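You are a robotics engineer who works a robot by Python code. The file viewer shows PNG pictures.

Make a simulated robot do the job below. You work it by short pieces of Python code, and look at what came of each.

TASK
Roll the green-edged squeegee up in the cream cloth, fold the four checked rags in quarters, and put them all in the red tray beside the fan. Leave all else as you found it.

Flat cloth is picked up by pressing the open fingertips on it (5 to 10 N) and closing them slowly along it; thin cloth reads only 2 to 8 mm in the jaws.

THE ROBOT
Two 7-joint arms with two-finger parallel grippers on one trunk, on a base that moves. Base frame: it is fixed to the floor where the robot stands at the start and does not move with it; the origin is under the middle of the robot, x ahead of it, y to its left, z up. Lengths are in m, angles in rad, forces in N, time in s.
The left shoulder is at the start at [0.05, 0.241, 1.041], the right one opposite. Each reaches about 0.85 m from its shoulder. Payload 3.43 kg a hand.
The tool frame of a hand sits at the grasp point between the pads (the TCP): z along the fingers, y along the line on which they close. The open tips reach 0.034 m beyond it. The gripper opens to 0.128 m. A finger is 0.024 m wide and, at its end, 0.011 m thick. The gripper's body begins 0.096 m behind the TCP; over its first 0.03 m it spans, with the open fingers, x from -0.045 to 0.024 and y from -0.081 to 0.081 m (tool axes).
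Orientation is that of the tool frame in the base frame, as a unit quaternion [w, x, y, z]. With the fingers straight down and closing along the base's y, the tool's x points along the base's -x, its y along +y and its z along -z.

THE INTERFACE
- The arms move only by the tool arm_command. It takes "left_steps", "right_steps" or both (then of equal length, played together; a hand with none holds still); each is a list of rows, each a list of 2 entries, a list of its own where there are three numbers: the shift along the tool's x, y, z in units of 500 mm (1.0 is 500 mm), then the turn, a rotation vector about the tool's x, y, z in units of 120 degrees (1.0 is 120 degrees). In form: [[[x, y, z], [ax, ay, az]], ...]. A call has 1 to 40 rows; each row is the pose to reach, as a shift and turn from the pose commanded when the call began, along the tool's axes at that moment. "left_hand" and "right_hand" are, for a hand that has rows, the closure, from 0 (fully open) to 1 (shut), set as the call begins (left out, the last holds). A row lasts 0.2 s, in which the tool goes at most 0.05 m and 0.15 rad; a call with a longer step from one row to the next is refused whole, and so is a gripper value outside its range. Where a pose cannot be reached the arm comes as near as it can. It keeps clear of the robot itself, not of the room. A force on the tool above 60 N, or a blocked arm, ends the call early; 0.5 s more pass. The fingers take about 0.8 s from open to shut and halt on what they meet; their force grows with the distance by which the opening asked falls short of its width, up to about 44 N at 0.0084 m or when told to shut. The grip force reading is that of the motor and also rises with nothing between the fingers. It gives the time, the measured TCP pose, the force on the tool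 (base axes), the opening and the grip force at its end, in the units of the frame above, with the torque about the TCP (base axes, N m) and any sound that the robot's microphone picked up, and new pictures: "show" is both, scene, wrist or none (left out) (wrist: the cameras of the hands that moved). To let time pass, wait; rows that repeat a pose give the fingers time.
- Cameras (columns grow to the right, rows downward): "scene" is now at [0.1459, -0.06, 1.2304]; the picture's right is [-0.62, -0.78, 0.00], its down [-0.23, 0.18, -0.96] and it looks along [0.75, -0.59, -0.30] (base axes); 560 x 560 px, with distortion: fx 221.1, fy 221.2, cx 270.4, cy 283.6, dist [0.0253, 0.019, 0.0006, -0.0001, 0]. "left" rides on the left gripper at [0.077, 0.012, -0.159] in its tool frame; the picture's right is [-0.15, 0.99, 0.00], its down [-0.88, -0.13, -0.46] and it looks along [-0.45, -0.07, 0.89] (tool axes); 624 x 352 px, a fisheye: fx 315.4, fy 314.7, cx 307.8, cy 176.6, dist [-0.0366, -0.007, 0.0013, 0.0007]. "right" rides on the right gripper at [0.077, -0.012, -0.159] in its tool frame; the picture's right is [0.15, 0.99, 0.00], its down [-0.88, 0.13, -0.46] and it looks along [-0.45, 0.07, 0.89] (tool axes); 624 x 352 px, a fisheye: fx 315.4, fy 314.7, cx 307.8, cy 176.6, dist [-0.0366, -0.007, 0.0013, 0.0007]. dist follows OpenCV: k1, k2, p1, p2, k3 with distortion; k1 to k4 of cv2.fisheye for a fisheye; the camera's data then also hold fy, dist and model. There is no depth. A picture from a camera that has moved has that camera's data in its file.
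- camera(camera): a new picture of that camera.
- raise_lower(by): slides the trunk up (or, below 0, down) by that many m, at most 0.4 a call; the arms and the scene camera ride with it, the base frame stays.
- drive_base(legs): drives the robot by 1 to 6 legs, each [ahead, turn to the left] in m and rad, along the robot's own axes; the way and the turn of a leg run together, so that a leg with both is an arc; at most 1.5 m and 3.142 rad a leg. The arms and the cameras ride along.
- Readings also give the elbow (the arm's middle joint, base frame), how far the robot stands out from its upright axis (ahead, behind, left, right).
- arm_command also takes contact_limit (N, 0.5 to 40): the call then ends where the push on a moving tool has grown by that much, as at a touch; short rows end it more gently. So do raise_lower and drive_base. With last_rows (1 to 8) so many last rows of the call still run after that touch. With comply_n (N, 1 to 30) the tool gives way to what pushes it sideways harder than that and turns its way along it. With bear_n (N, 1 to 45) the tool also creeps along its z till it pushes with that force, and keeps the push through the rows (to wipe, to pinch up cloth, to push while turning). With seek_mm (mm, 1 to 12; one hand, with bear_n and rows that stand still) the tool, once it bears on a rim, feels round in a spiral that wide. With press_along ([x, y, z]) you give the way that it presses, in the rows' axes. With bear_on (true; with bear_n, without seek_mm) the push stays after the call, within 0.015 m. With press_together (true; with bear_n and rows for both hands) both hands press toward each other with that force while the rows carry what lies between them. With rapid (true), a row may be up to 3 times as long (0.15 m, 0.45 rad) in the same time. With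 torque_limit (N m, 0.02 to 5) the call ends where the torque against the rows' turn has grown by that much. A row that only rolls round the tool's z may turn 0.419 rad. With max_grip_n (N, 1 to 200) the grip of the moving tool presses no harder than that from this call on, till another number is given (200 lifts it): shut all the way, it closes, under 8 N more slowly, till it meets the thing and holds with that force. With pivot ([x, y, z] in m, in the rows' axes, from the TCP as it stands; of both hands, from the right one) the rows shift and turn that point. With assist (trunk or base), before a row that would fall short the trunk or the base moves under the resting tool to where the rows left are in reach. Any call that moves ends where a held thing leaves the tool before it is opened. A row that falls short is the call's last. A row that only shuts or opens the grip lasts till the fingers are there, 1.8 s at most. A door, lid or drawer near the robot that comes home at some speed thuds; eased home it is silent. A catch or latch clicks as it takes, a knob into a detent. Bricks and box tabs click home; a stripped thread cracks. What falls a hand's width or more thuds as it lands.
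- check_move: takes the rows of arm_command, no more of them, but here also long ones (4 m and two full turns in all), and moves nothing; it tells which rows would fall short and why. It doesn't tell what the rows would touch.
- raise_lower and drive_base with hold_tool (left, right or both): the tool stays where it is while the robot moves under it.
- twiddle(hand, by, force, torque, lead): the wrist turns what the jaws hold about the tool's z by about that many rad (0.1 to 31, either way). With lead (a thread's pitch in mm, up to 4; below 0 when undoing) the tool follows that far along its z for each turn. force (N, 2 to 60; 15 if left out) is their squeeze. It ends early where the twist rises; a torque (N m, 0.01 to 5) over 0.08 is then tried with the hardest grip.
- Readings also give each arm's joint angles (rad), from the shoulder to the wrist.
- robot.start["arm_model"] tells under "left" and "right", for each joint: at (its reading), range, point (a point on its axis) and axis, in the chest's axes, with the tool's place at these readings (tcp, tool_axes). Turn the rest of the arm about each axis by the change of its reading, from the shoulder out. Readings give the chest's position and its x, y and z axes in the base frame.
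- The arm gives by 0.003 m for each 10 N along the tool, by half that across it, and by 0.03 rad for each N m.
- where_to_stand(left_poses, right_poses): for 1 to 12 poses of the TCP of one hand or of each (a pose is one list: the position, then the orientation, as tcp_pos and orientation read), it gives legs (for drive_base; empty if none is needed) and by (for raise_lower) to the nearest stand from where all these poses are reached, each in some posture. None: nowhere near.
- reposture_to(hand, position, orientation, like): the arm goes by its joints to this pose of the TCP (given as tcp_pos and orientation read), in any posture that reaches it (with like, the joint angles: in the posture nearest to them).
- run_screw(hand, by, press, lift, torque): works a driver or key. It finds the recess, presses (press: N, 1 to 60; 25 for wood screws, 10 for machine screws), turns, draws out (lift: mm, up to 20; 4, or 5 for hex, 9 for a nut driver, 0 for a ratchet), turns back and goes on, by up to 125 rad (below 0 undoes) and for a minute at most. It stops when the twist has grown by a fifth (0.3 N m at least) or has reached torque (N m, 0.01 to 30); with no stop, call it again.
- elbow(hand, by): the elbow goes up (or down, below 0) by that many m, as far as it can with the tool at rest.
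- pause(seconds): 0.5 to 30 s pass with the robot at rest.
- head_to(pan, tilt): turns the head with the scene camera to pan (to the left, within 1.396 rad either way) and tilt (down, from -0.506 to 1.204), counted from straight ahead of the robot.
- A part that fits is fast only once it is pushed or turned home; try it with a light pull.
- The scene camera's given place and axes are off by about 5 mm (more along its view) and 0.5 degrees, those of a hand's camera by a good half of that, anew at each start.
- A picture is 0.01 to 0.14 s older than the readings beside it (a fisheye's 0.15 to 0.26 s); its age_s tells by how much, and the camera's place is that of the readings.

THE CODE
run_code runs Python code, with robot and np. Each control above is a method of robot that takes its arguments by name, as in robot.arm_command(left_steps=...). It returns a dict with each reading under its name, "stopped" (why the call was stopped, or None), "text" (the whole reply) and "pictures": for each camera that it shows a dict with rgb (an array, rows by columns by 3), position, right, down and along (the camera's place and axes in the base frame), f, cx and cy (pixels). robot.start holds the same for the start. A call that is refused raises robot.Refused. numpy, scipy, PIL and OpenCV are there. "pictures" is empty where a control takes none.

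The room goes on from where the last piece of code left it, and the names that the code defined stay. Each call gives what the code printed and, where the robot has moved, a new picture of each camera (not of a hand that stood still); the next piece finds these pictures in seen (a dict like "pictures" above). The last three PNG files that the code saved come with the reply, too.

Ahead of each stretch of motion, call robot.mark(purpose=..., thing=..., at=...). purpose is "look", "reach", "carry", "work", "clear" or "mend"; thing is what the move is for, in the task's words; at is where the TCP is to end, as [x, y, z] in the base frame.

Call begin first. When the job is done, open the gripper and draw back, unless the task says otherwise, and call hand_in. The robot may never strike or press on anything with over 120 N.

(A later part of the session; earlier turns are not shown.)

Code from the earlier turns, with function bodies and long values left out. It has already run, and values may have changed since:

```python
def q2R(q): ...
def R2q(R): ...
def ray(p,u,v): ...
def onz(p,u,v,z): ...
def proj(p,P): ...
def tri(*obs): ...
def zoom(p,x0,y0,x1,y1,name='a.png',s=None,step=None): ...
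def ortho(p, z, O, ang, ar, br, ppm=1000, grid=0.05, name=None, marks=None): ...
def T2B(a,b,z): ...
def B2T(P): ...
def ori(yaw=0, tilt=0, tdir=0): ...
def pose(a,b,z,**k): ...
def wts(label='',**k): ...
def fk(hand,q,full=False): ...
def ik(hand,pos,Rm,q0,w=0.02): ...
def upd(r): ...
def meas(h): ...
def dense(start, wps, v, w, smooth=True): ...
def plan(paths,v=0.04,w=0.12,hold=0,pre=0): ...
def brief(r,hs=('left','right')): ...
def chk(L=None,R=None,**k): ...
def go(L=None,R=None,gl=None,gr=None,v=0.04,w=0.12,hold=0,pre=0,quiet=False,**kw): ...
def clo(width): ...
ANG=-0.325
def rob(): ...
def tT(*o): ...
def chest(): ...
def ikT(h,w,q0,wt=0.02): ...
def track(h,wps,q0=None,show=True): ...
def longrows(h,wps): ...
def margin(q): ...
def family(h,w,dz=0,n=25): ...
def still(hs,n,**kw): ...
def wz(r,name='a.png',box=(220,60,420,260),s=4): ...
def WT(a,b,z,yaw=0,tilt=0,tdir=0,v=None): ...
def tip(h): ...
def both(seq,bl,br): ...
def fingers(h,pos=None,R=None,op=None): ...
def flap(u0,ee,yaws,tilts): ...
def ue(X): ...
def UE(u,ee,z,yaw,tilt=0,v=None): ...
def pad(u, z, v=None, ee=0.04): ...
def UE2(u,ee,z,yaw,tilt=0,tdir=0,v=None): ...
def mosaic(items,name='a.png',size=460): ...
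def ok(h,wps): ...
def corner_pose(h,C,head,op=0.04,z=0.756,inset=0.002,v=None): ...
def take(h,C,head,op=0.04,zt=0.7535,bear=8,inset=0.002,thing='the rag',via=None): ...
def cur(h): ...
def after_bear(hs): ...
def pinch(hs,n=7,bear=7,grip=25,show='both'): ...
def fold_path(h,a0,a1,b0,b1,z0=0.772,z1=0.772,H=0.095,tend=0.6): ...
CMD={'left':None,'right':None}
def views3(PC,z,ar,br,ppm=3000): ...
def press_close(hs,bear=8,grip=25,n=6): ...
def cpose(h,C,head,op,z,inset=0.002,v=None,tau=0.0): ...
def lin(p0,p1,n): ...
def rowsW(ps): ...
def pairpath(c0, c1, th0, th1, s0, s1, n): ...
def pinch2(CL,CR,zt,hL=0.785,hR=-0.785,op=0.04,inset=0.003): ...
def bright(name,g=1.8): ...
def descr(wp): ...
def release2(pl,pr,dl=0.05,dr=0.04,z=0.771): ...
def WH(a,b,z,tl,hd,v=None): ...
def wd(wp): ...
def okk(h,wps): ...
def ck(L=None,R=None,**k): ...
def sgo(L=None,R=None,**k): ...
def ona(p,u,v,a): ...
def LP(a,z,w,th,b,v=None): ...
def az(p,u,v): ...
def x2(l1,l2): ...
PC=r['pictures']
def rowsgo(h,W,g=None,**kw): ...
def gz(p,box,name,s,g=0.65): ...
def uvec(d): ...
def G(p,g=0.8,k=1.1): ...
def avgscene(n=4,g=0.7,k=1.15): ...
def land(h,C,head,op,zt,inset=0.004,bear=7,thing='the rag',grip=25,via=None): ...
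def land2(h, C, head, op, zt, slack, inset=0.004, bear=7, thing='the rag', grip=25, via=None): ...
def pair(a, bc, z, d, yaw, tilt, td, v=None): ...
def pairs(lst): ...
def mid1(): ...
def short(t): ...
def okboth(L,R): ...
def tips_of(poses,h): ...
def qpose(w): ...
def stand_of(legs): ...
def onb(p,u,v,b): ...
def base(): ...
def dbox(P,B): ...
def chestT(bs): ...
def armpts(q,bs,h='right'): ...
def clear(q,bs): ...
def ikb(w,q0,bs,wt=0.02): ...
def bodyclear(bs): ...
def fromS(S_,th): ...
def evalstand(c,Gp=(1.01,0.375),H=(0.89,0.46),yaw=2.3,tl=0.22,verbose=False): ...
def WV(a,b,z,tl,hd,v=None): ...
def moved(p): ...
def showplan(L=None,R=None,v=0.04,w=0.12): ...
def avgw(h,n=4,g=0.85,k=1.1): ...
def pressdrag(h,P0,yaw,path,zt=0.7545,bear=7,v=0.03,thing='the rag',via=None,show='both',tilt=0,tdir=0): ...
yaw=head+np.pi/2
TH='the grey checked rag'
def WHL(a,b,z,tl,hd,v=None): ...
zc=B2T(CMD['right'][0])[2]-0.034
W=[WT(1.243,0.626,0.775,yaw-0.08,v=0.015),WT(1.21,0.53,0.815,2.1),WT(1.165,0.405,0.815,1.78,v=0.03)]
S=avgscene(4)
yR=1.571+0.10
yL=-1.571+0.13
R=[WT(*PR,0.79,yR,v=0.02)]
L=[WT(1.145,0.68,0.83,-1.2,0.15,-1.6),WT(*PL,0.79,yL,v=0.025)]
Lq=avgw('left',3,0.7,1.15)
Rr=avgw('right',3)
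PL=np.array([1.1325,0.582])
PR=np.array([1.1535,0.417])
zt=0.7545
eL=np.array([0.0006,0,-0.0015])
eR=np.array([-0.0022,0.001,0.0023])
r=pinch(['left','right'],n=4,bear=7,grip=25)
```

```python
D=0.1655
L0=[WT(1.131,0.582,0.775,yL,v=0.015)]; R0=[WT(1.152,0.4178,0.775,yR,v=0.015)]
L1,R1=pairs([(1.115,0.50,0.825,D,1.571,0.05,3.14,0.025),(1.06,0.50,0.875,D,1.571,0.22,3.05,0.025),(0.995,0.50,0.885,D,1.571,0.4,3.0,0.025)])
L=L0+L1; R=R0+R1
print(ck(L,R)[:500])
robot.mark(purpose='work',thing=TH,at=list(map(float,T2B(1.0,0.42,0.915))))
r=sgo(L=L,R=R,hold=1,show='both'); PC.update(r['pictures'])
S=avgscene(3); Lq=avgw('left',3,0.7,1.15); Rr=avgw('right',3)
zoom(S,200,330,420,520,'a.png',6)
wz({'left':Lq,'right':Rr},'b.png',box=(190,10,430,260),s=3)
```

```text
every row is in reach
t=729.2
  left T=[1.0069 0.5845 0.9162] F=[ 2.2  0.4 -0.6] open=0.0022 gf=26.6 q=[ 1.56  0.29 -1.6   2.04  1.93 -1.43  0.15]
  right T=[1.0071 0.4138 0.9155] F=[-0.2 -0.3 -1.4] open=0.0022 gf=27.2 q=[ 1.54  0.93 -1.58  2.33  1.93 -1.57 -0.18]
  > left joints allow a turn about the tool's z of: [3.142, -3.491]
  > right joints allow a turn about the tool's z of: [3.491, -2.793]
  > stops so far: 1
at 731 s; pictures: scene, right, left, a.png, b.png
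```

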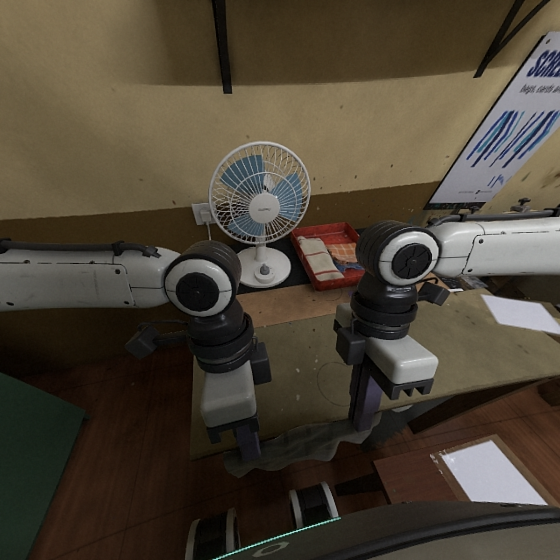

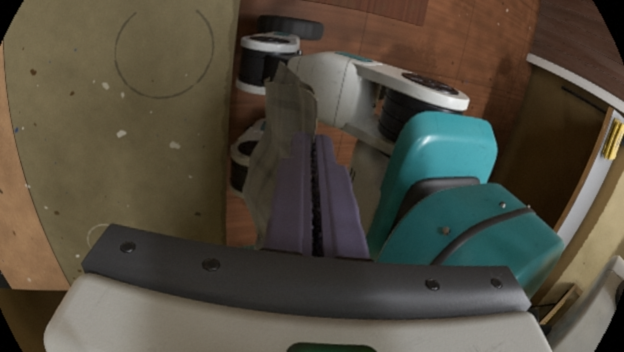

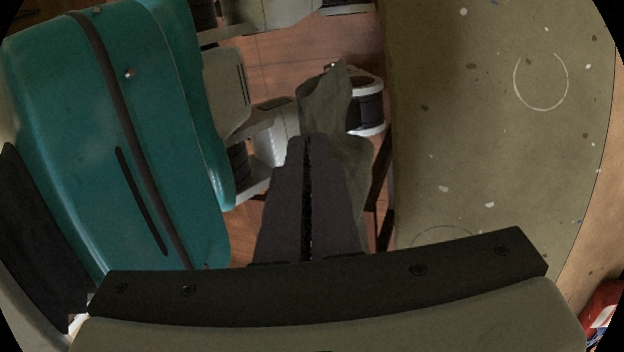

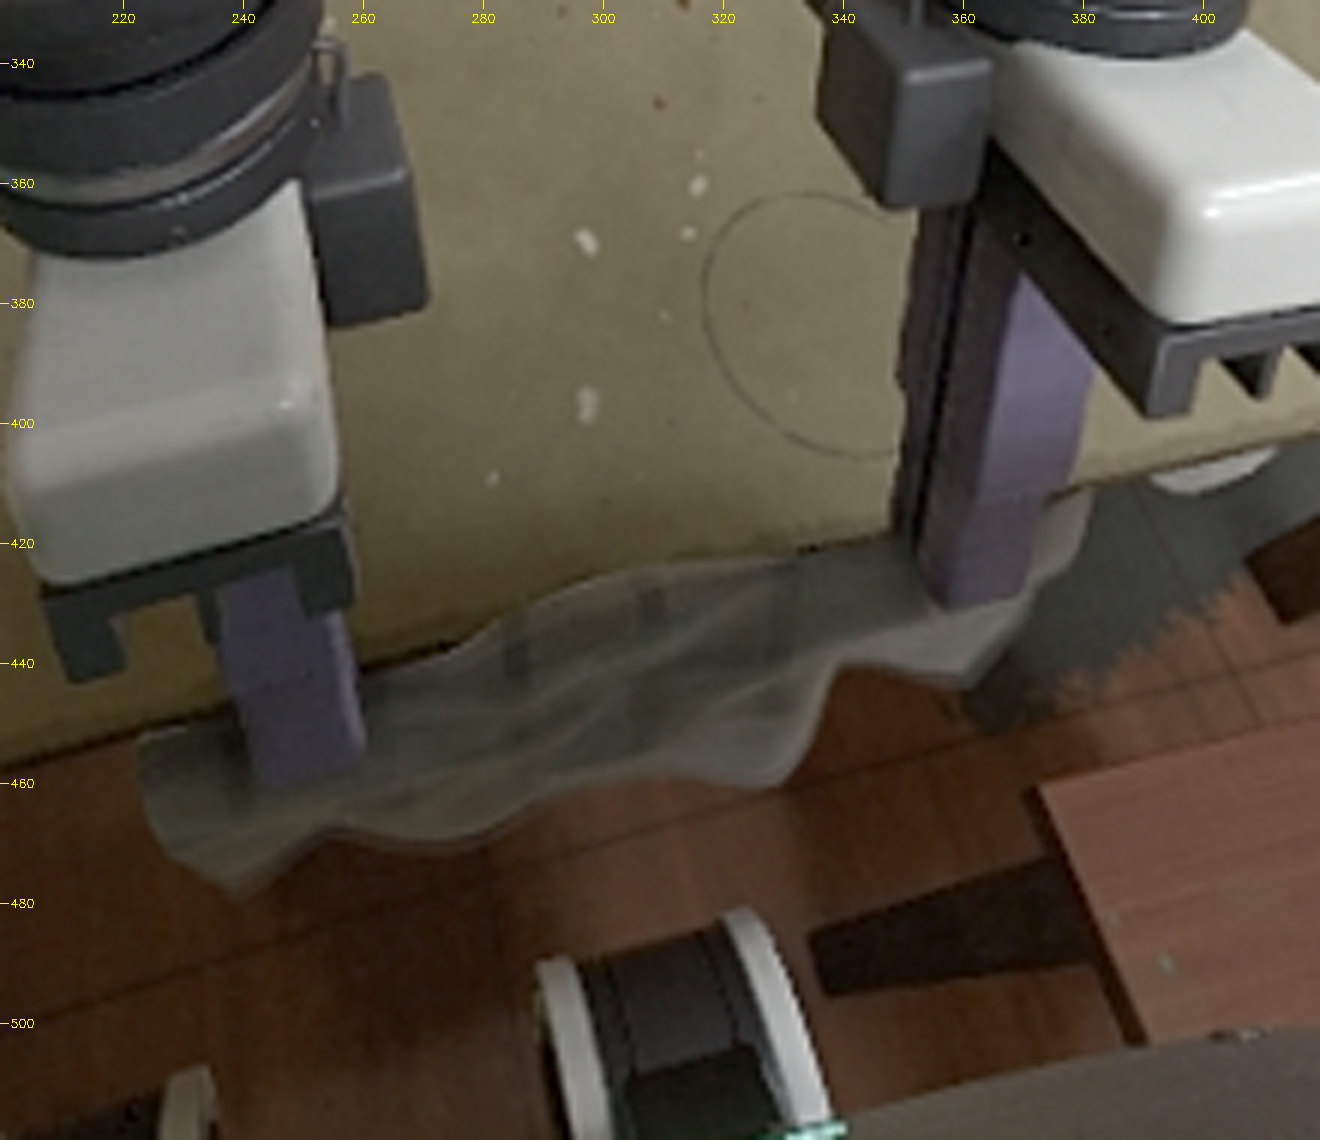

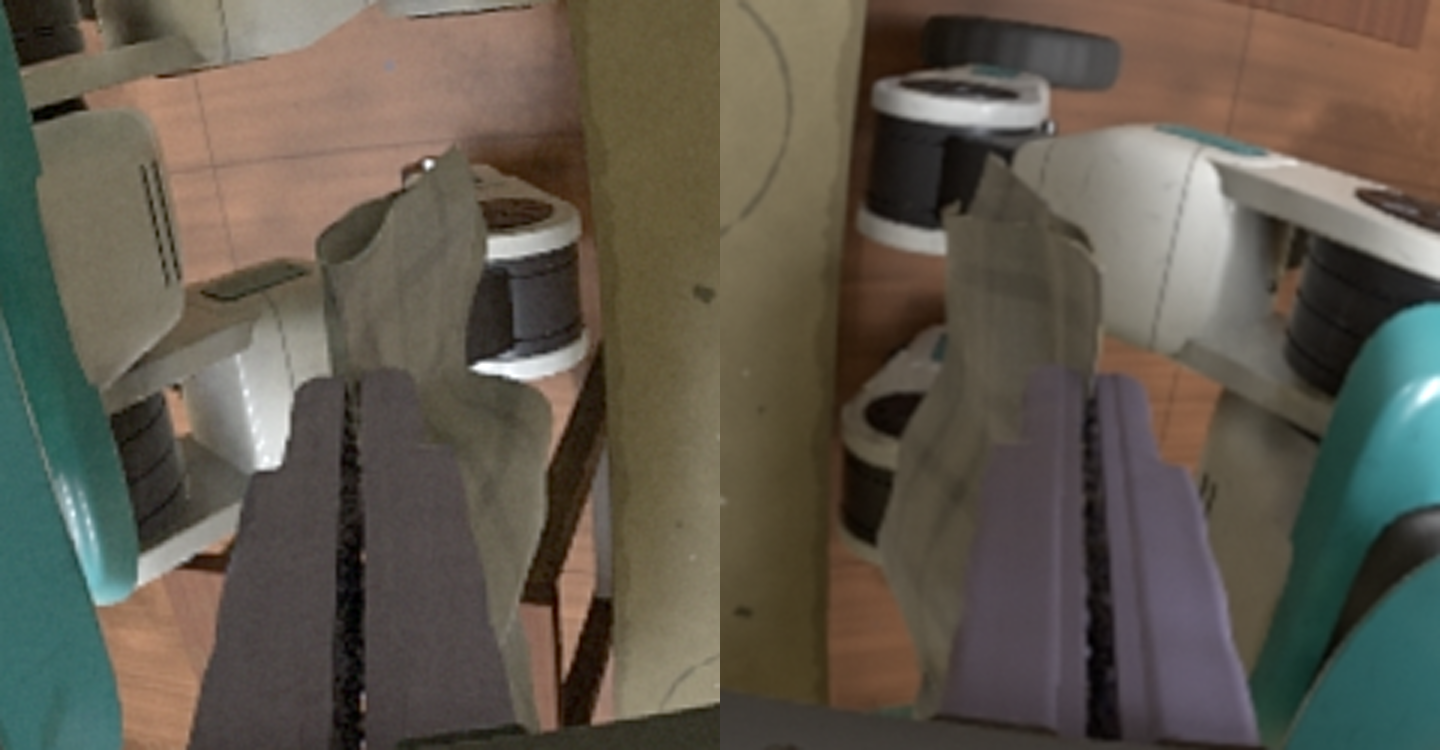

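```python
L,R=pairs([(0.992,0.50,0.84,D,1.571,0.42,3.0,0.025),(0.995,0.50,0.80,D,1.571,0.46,3.0,0.02),(1.028,0.50,0.778,D,1.571,0.5,3.03,0.015),(1.06,0.50,0.773,D,1.571,0.5,3.08,0.017),(1.12,0.50,0.769,D,1.571,0.55,3.12,0.02),(1.185,0.50,0.767,D,1.571,0.58,3.14,0.02)])
print(ck(L,R)[:500])
robot.mark(purpose='work',thing=TH,at=list(map(float,T2B(1.2,0.42,0.795))))
r=sgo(L=L,R=R,hold=1,show='both'); PC.update(r['pictures'])
S=avgscene(3); Lq=avgw('left',3,0.7,1.15); Rr=avgw('right',3)
ortho(S,0.757,(0,0),ANG,(1.0,1.30),(0.32,0.68),ppm=3000,grid=0.02,name='a.png')
wz({'left':Lq,'right':Rr},'b.png',box=(150,10,470,260),s=3)
```

```text
every row is in reach
t=735.0
  left T=[1.2037 0.5831 0.795 ] F=[ 0.3  0.6 -2.4] open=0.0022 gf=27.0 q=[ 1.32 -0.06 -1.7   0.76  1.91 -1.71 -0.74]
  right T=[1.2024 0.4166 0.7946] F=[-1.3 -0.5 -2.5] open=0.0022 gf=27.6 q=[ 1.34  0.43 -1.7   1.16  1.85 -1.72 -0.85]
  > left joints allow a turn about the tool's z of: [2.269, -3.84]
  > right joints allow a turn about the tool's z of: [4.014, -2.094]
  > stops so far: 1
at 735 s; pictures: scene, right, left, a.png, b.png
```

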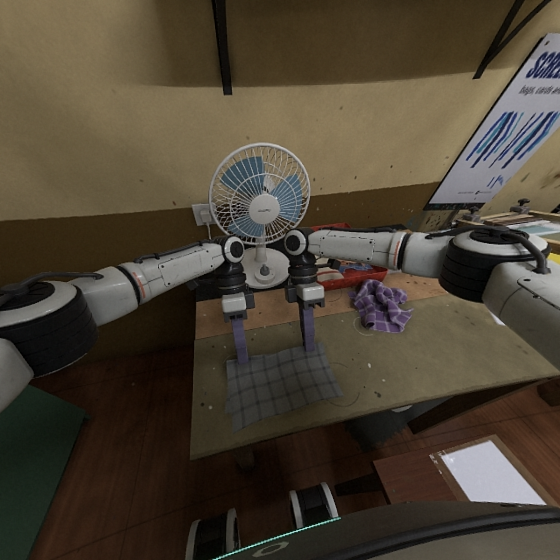

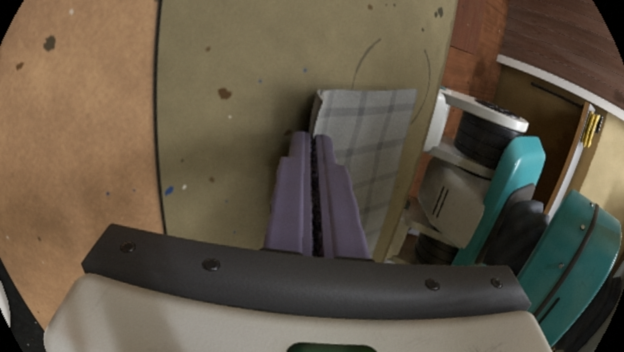

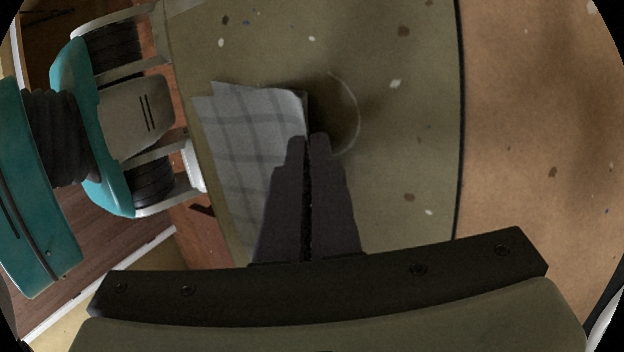

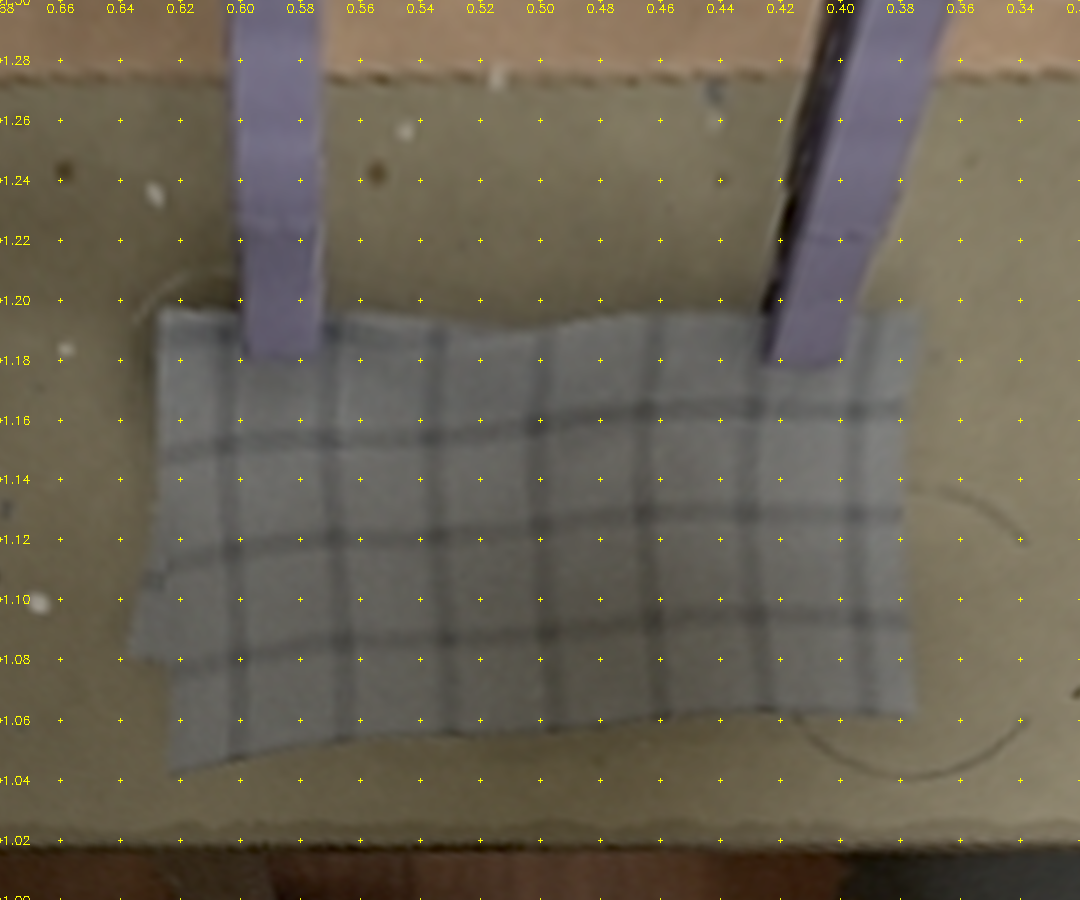

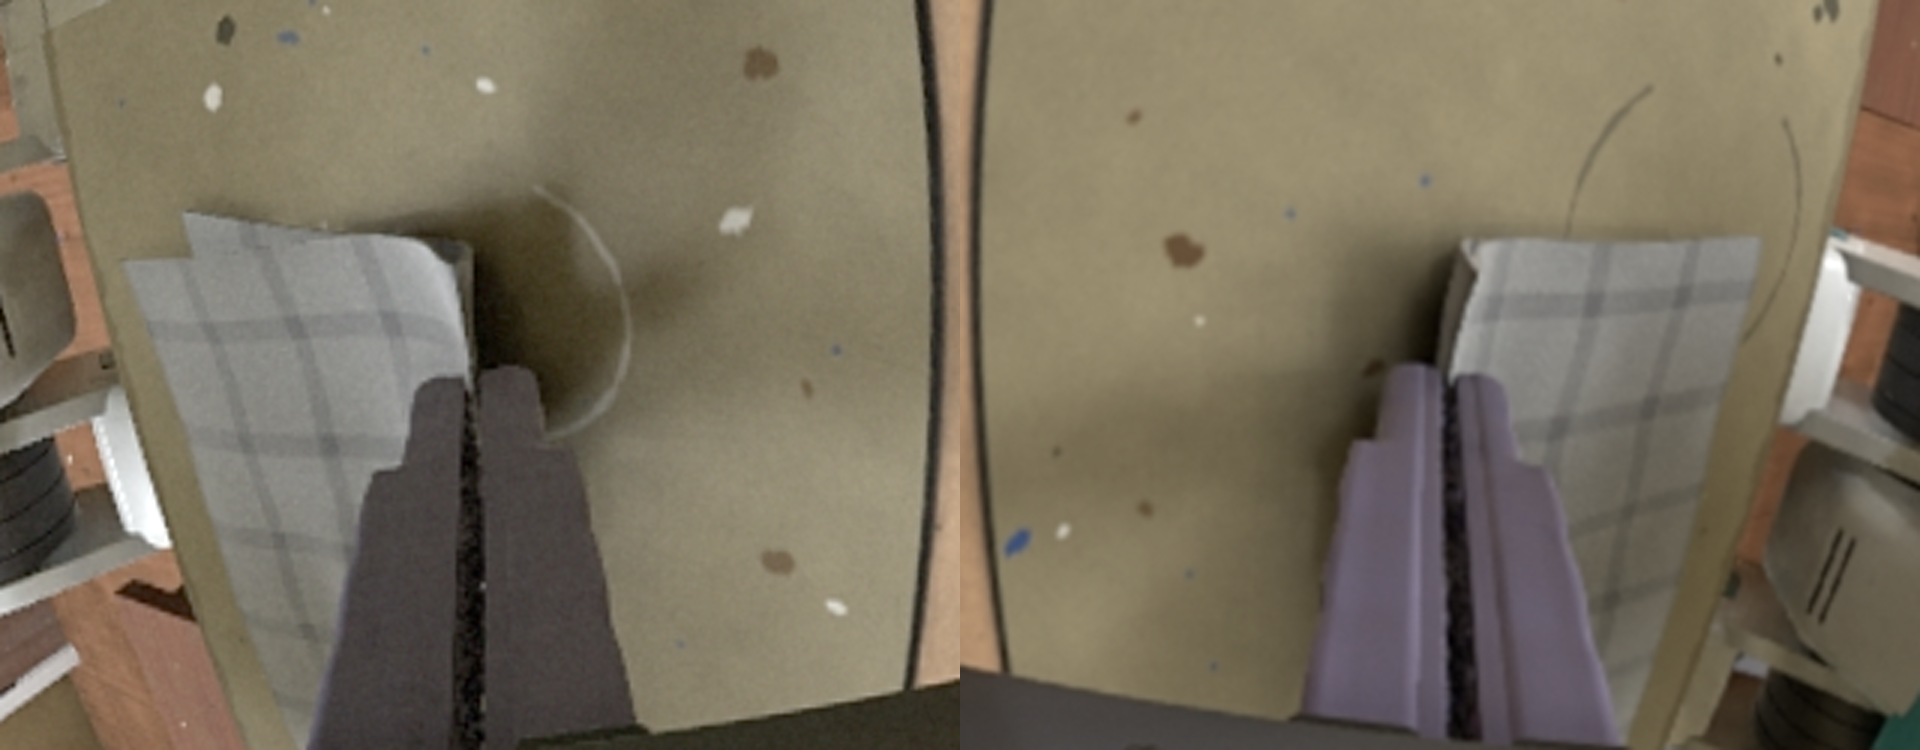

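```python
robot.mark(purpose='clear',thing=TH,at=list(map(float,T2B(1.21,0.585,0.83))))
W=[WT(1.193,0.583,0.7685,-1.571,.58,-3.14,v=0.008),WT(1.21,0.583,0.775,-1.571,.5,-3.14,v=0.012),WT(1.215,0.586,0.80,-1.571,.3,-3.14,v=0.025)]
r=sgo(L=W,gl=clo(0.014),pre=3,max_grip_n=200,quiet=True)
robot.mark(purpose='mend',thing=TH,at=list(map(float,T2B(1.05,0.603,0.82))))
W=[WT(1.14,0.595,0.805,-1.571,.12,-3.14),WT(1.052,0.603,0.785,-1.571,0,0,v=0.03)]
r=sgo(L=W,gl=1.0,max_grip_n=10,hold=1,show='both'); PC.update(r['pictures'])
S=avgscene(3); Lq=avgw('left',3,0.7,1.15)
ortho(Lq,0.755,(0,0),ANG,(1.0,1.24),(0.44,0.68),ppm=4000,grid=0.02,name='a.png')
ortho(S,0.757,(0,0),ANG,(1.0,1.30),(0.32,0.68),ppm=3000,grid=0.02,name='b.png')
print(tip('left'))
```

```text
t=739.6
  left T=[1.0516 0.6036 0.8185] F=[ 1.6  1.3 -0.5] open=0.0000 gf=4.7 q=[ 1.54  0.24 -1.87  2.13  1.38 -1.34  0.36]
  > left joints allow a turn about the tool's z of: [3.316, -2.793]
  > stops so far: 1
[1.0515 0.6038 0.7845]
at 740 s; pictures: scene, left, a.png, b.png
```

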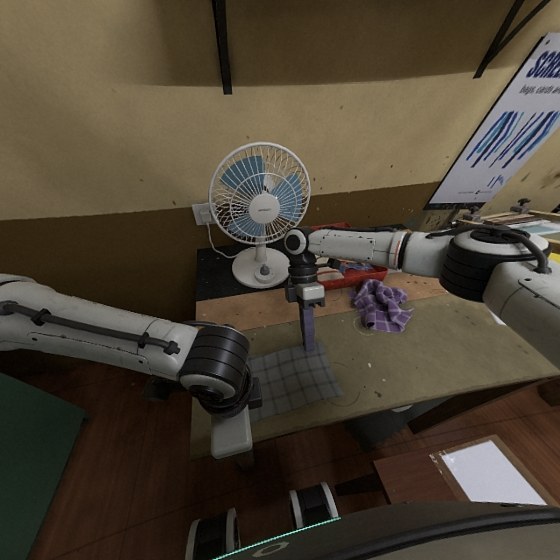

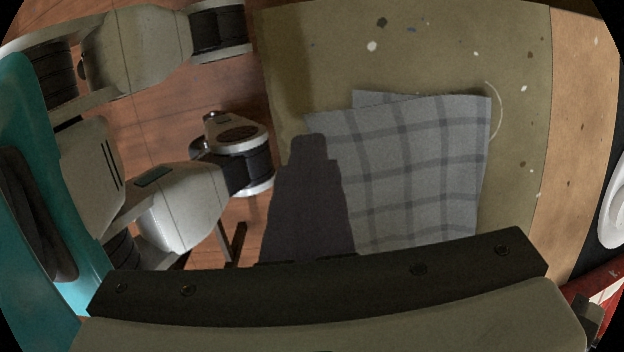

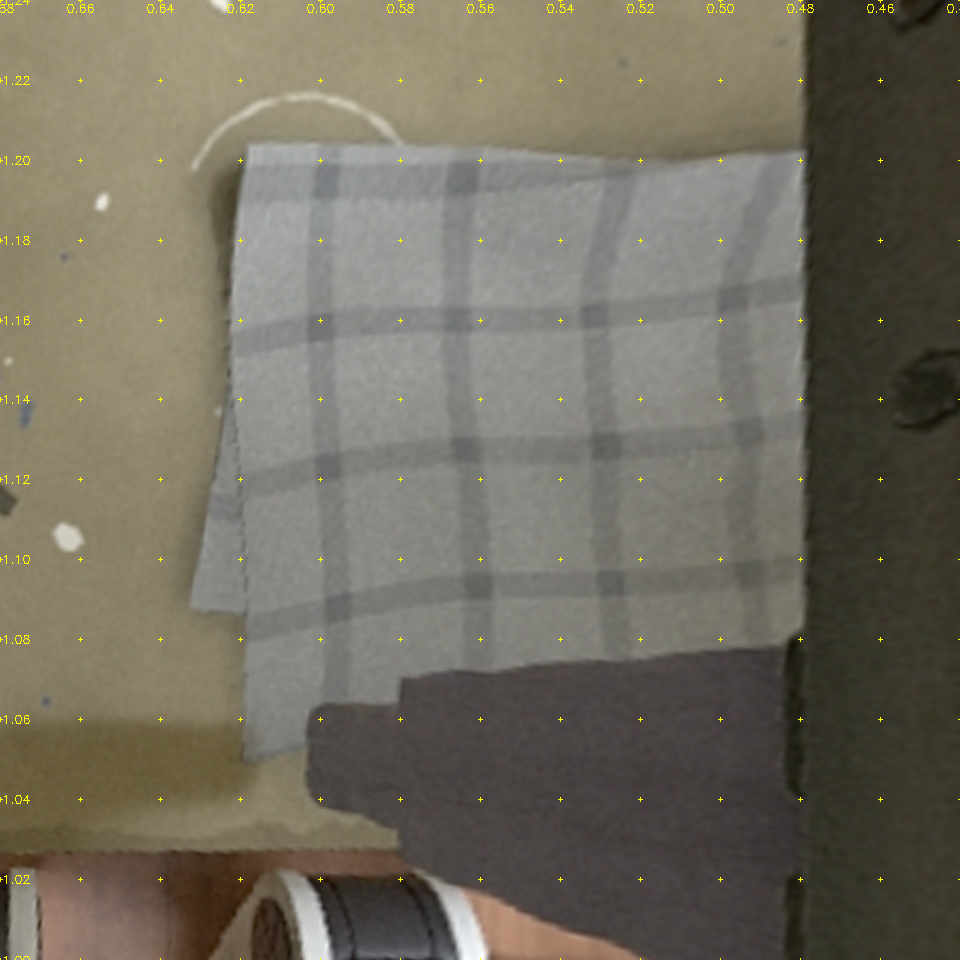

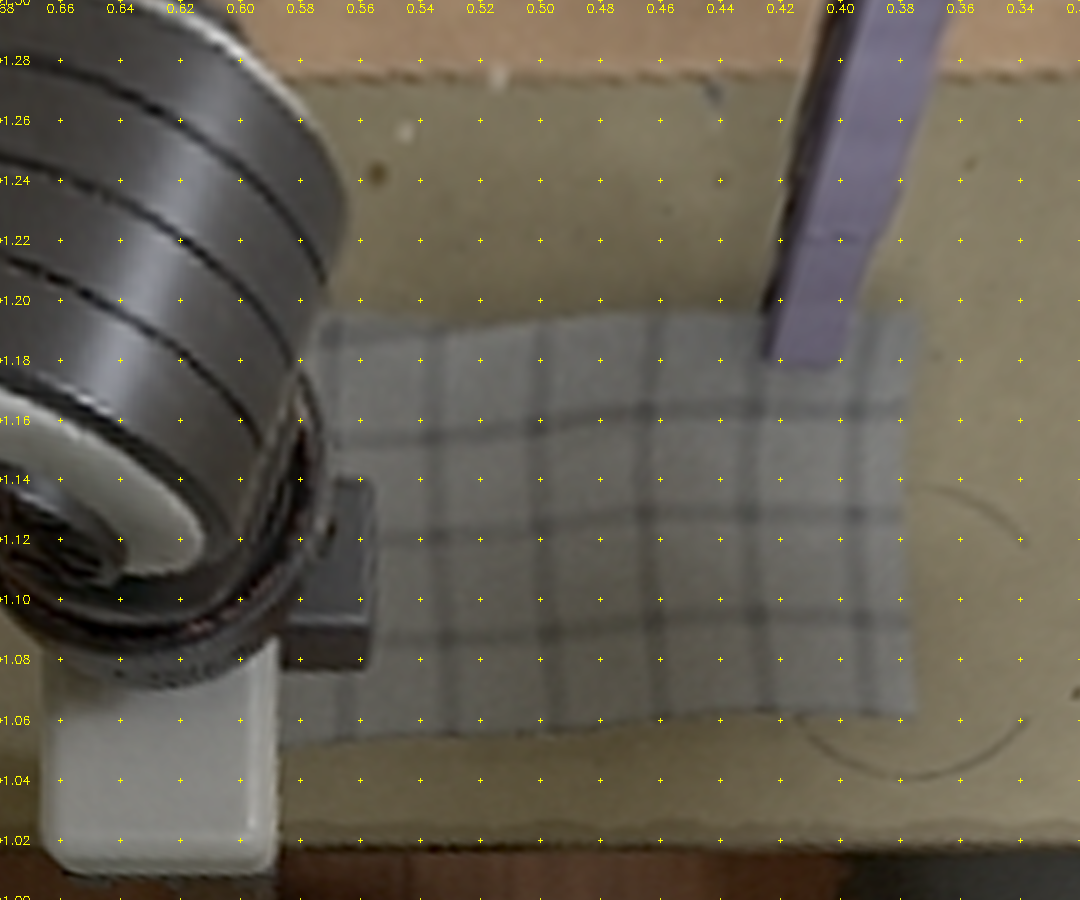

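```python
robot.mark(purpose='mend',thing=TH,at=list(map(float,T2B(1.076,0.615,0.788))))
r=sgo(L=[WT(1.0515,0.601,0.757,-1.571,v=0.013)],quiet=True)
r=sgo(L=[WT(1.077,0.615,0.757,-1.571-0.12)],v=0.006,pre=3,hold=1,bear_n=5,show='both'); after_bear(['left']); PC.update(r['pictures'])
Lq=avgw('left',3,0.7,1.15); Rr=avgw('right',3)
ortho(Lq,0.755,(0,0),ANG,(1.0,1.24),(0.44,0.68),ppm=4000,grid=0.02,name='a.png')
ortho(Rr,0.755,(0,0),ANG,(1.0,1.24),(0.34,0.66),ppm=3400,grid=0.02,name='b.png')
print(tip('left'))
```

```text
t=743.0
  left T=[1.0759 0.6151 0.7879] F=[-1.8 -0.1  4.7] open=0.0000 gf=4.1 q=[ 1.52  0.28 -1.94  2.06  1.33 -1.26  0.15]
  > left joints allow a turn about the tool's z of: [3.142, -2.967]
  > stops so far: 1
[1.0758 0.6152 0.7539]
at 743 s; pictures: scene, left, a.png, b.png
```

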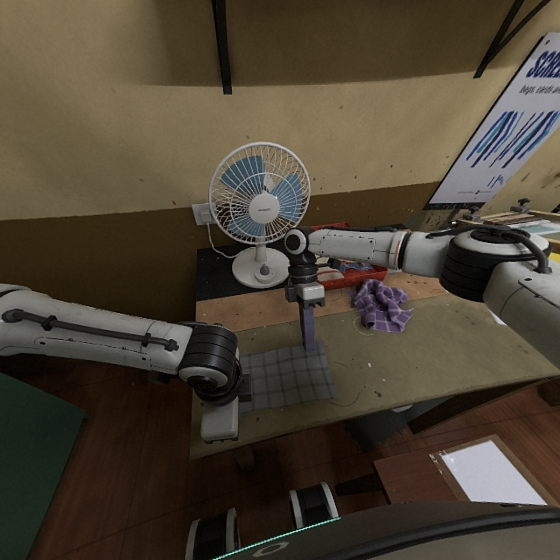

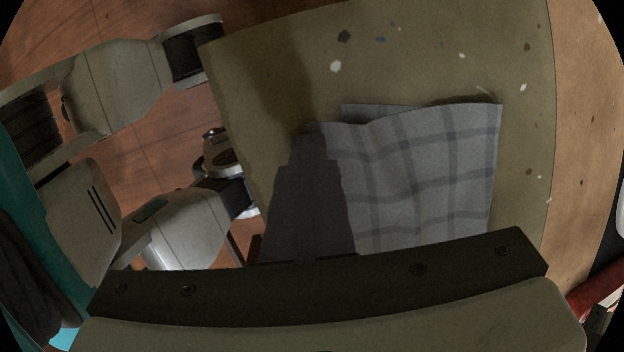

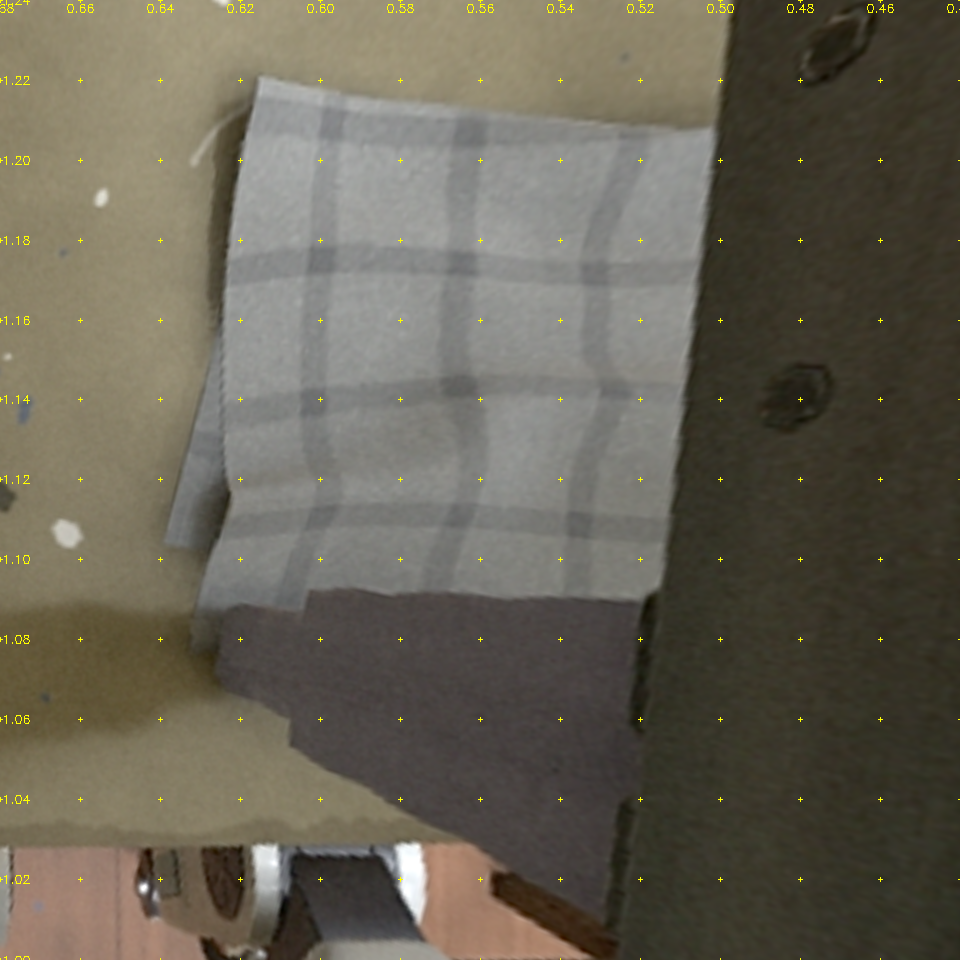

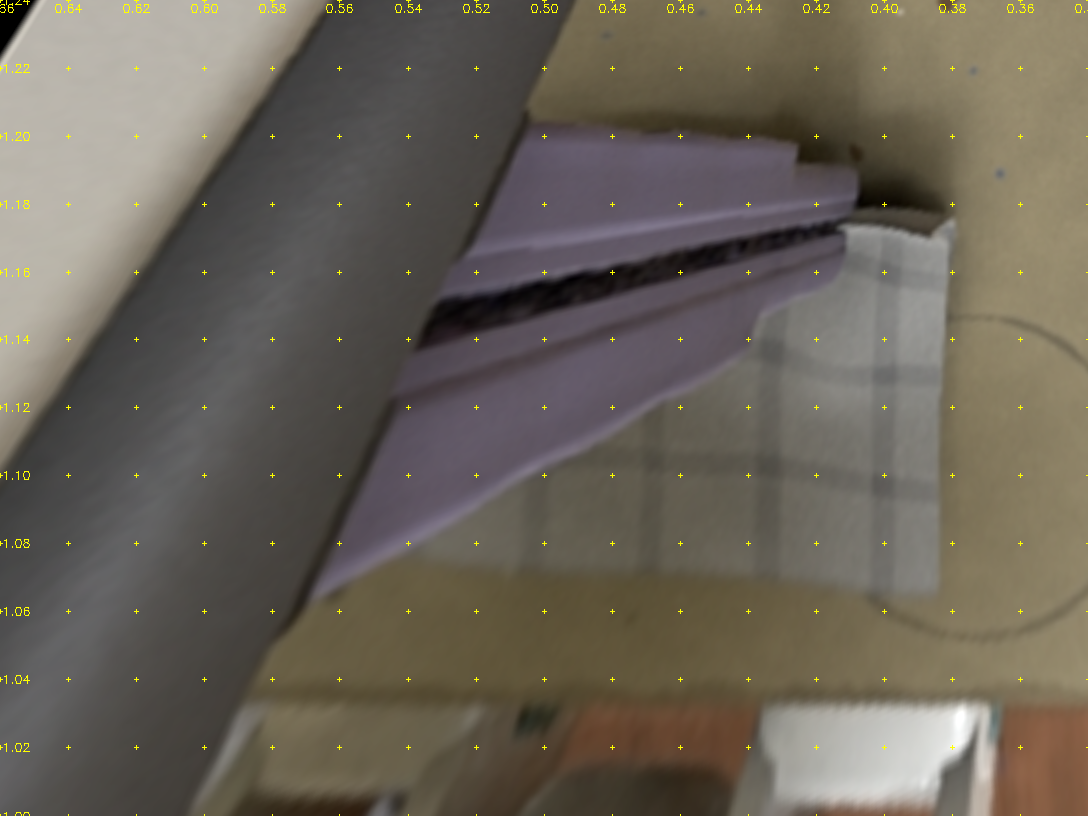

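```python
robot.mark(purpose='mend',thing=TH,at=list(map(float,T2B(1.18,0.59,0.82))))
R=[WT(1.193,0.417,0.7685,1.571,.58,3.14,v=0.008),WT(1.21,0.417,0.775,1.571,.5,3.14,v=0.012),WT(1.215,0.425,0.80,1.571,.35,2.9,v=0.025)]
L=[WT(1.068,0.609,0.7545,-1.65,v=0.005),WT(1.068,0.609,0.77,-1.65,v=0.01),WT(1.09,0.62,0.78,-1.7,0.25,-1.7,v=0.02)]
print(ck(L,R))
r=sgo(L=L,R=R,gr=clo(0.014),pre=3,max_grip_n=200,quiet=True)
L=[WT(1.108,0.624,0.776,-1.571-0.15,0.5,-1.571-0.15,v=0.02)]
R=[WT(1.195,0.51,0.80,1.571,0.42,2.1),WT(1.178,0.595,0.79,1.571,0.6,1.571,v=0.03)]
print(ck(L,R))
r=sgo(L=L,R=R,gr=1.0,max_grip_n=10,hold=1,show='both'); PC.update(r['pictures'])
Lq=avgw('left',3,0.7,1.15); Rr=avgw('right',3)
ortho(Lq,0.755,(0,0),ANG,(1.03,1.25),(0.50,0.68),ppm=4500,grid=0.02,name='a.png')
ortho(Rr,0.755,(0,0),ANG,(1.03,1.25),(0.36,0.68),ppm=3600,grid=0.02,name='b.png')
print(tip('left'),tip('right'))
```

```text
every row is in reach
every row is in reach
t=747.9
  left T=[1.1107 0.6403 0.8069] F=[-0.1 -0.3  0.6] open=0.0000 gf=5.0 q=[ 1.4   0.78 -1.85  2.12  1.46 -0.83 -0.42]
  right T=[1.1768 0.5754 0.8177] F=[-0.5 -1.  -1.2] open=0.0000 gf=5.2 q=[ 1.23  0.67 -1.6   1.9   1.47 -0.87 -0.42]
  > left joints allow a turn about the tool's z of: [2.618, -3.491]
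  > right joints allow a turn about the tool's z of: [3.491, -2.443]
  > stops so far: 1
[1.1082 0.6243 0.777 ] [1.1769 0.5946 0.7897]
at 748 s; pictures: scene, right, left, a.png, b.png
```

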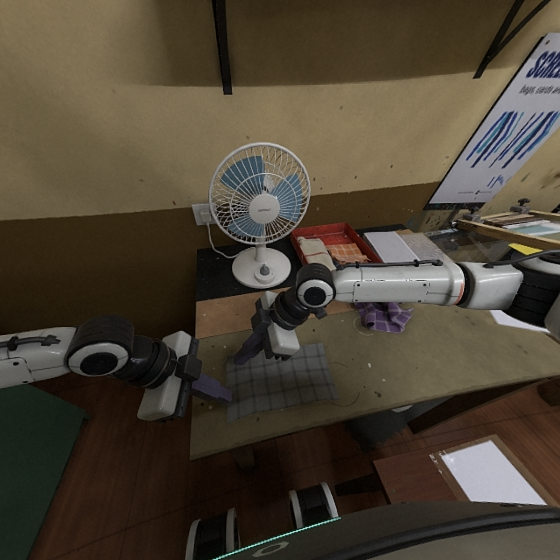

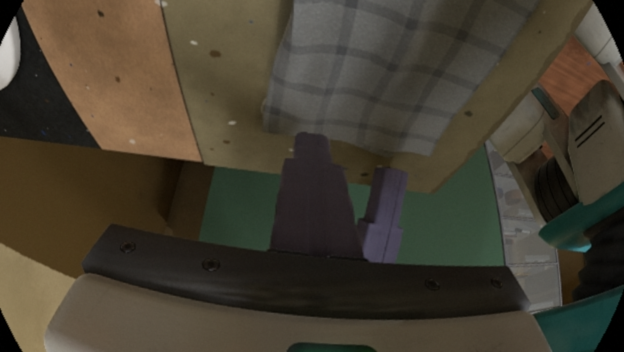

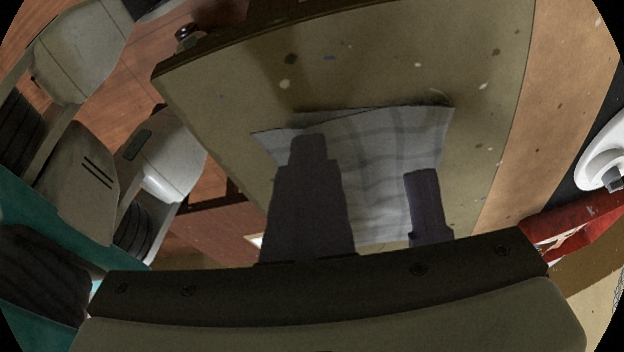

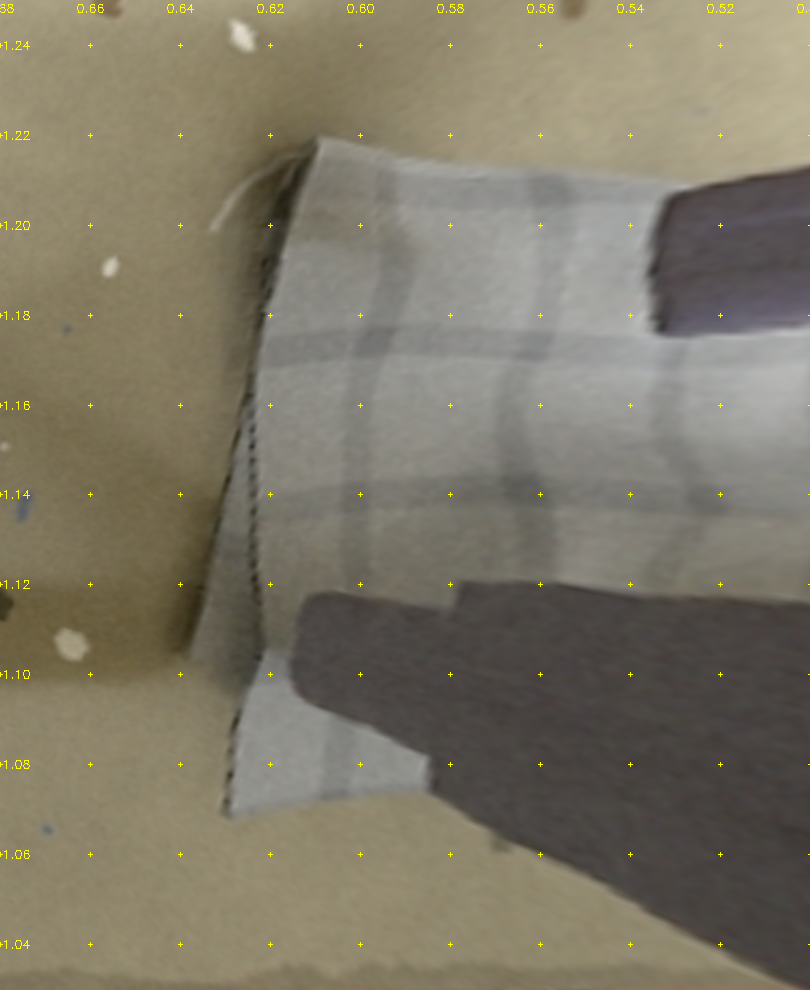

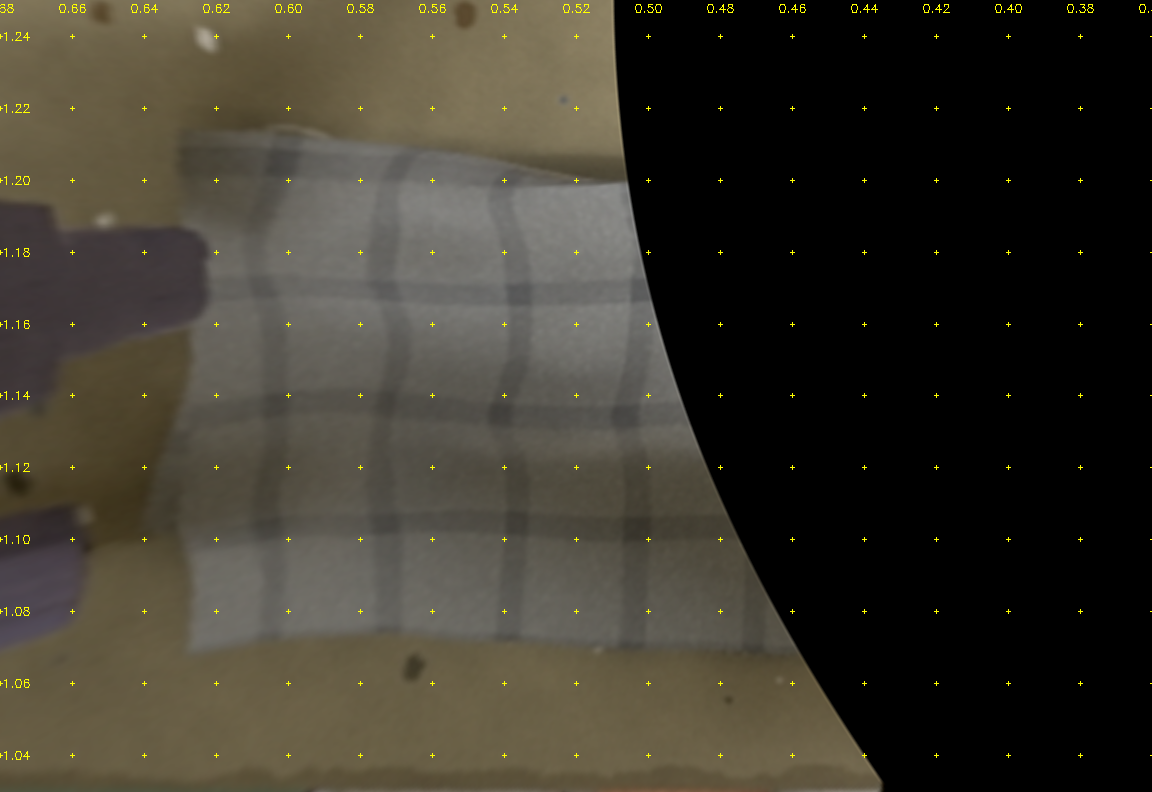

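```python
robot.mark(purpose='mend',thing=TH,at=list(map(float,T2B(1.206,0.59,0.79))))
yl=-1.571-0.15
r=sgo(L=[WT(1.1035,0.6238,0.7615,yl,0.5,yl,v=0.01)],R=[WT(1.173,0.612,0.765,1.571,0.6,1.571,v=0.013)],quiet=True)
print(tip('left'),tip('right'))
down=lambda h: list(map(float,cur(h)[1].inv().apply([0,0,-1.0])))
r=still(['left'],3,bear_n=10,bear_on=True,press_along=down('left'))
r=go(R=[WT(1.207,0.608,0.765,1.571,0.6,1.571)],v=0.006,pre=3,hold=1,bear_n=4,press_along=down('right'),show='both'); after_bear(['right']); PC.update(r['pictures'])
Lq=avgw('left',3,0.7,1.15); Rr=avgw('right',3)
ortho(Lq,0.755,(0,0),ANG,(1.03,1.27),(0.50,0.68),ppm=4000,grid=0.02,name='a.png')
ortho(Rr,0.755,(0,0),ANG,(1.03,1.27),(0.42,0.68),ppm=4000,grid=0.02,name='b.png')
print(tip('left'),tip('right'))
```

```text
[1.1037 0.6243 0.7618] [1.1718 0.612  0.764 ]
t=749.8
  left T=[1.1062 0.6398 0.789 ] F=[-1.   1.6 12.4] open=0.0000 gf=4.6 q=[ 1.36  0.78 -1.87  2.1   1.4  -0.8  -0.42]
  > left joints allow a turn about the tool's z of: [2.618, -3.491]
  > stops so far: 1
t=752.2
  right T=[1.2051 0.5888 0.7888] F=[-3.7  1.5  2.5] open=0.0000 gf=5.6 q=[ 1.18  0.58 -1.58  1.72  1.5  -0.85 -0.54]
  > right joints allow a turn about the tool's z of: [3.491, -2.443]
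  > stops so far: 1
[1.105  0.6234 0.7594] [1.205  0.6082 0.7609]
at 752 s; pictures: scene, right, left, a.png, b.png
```

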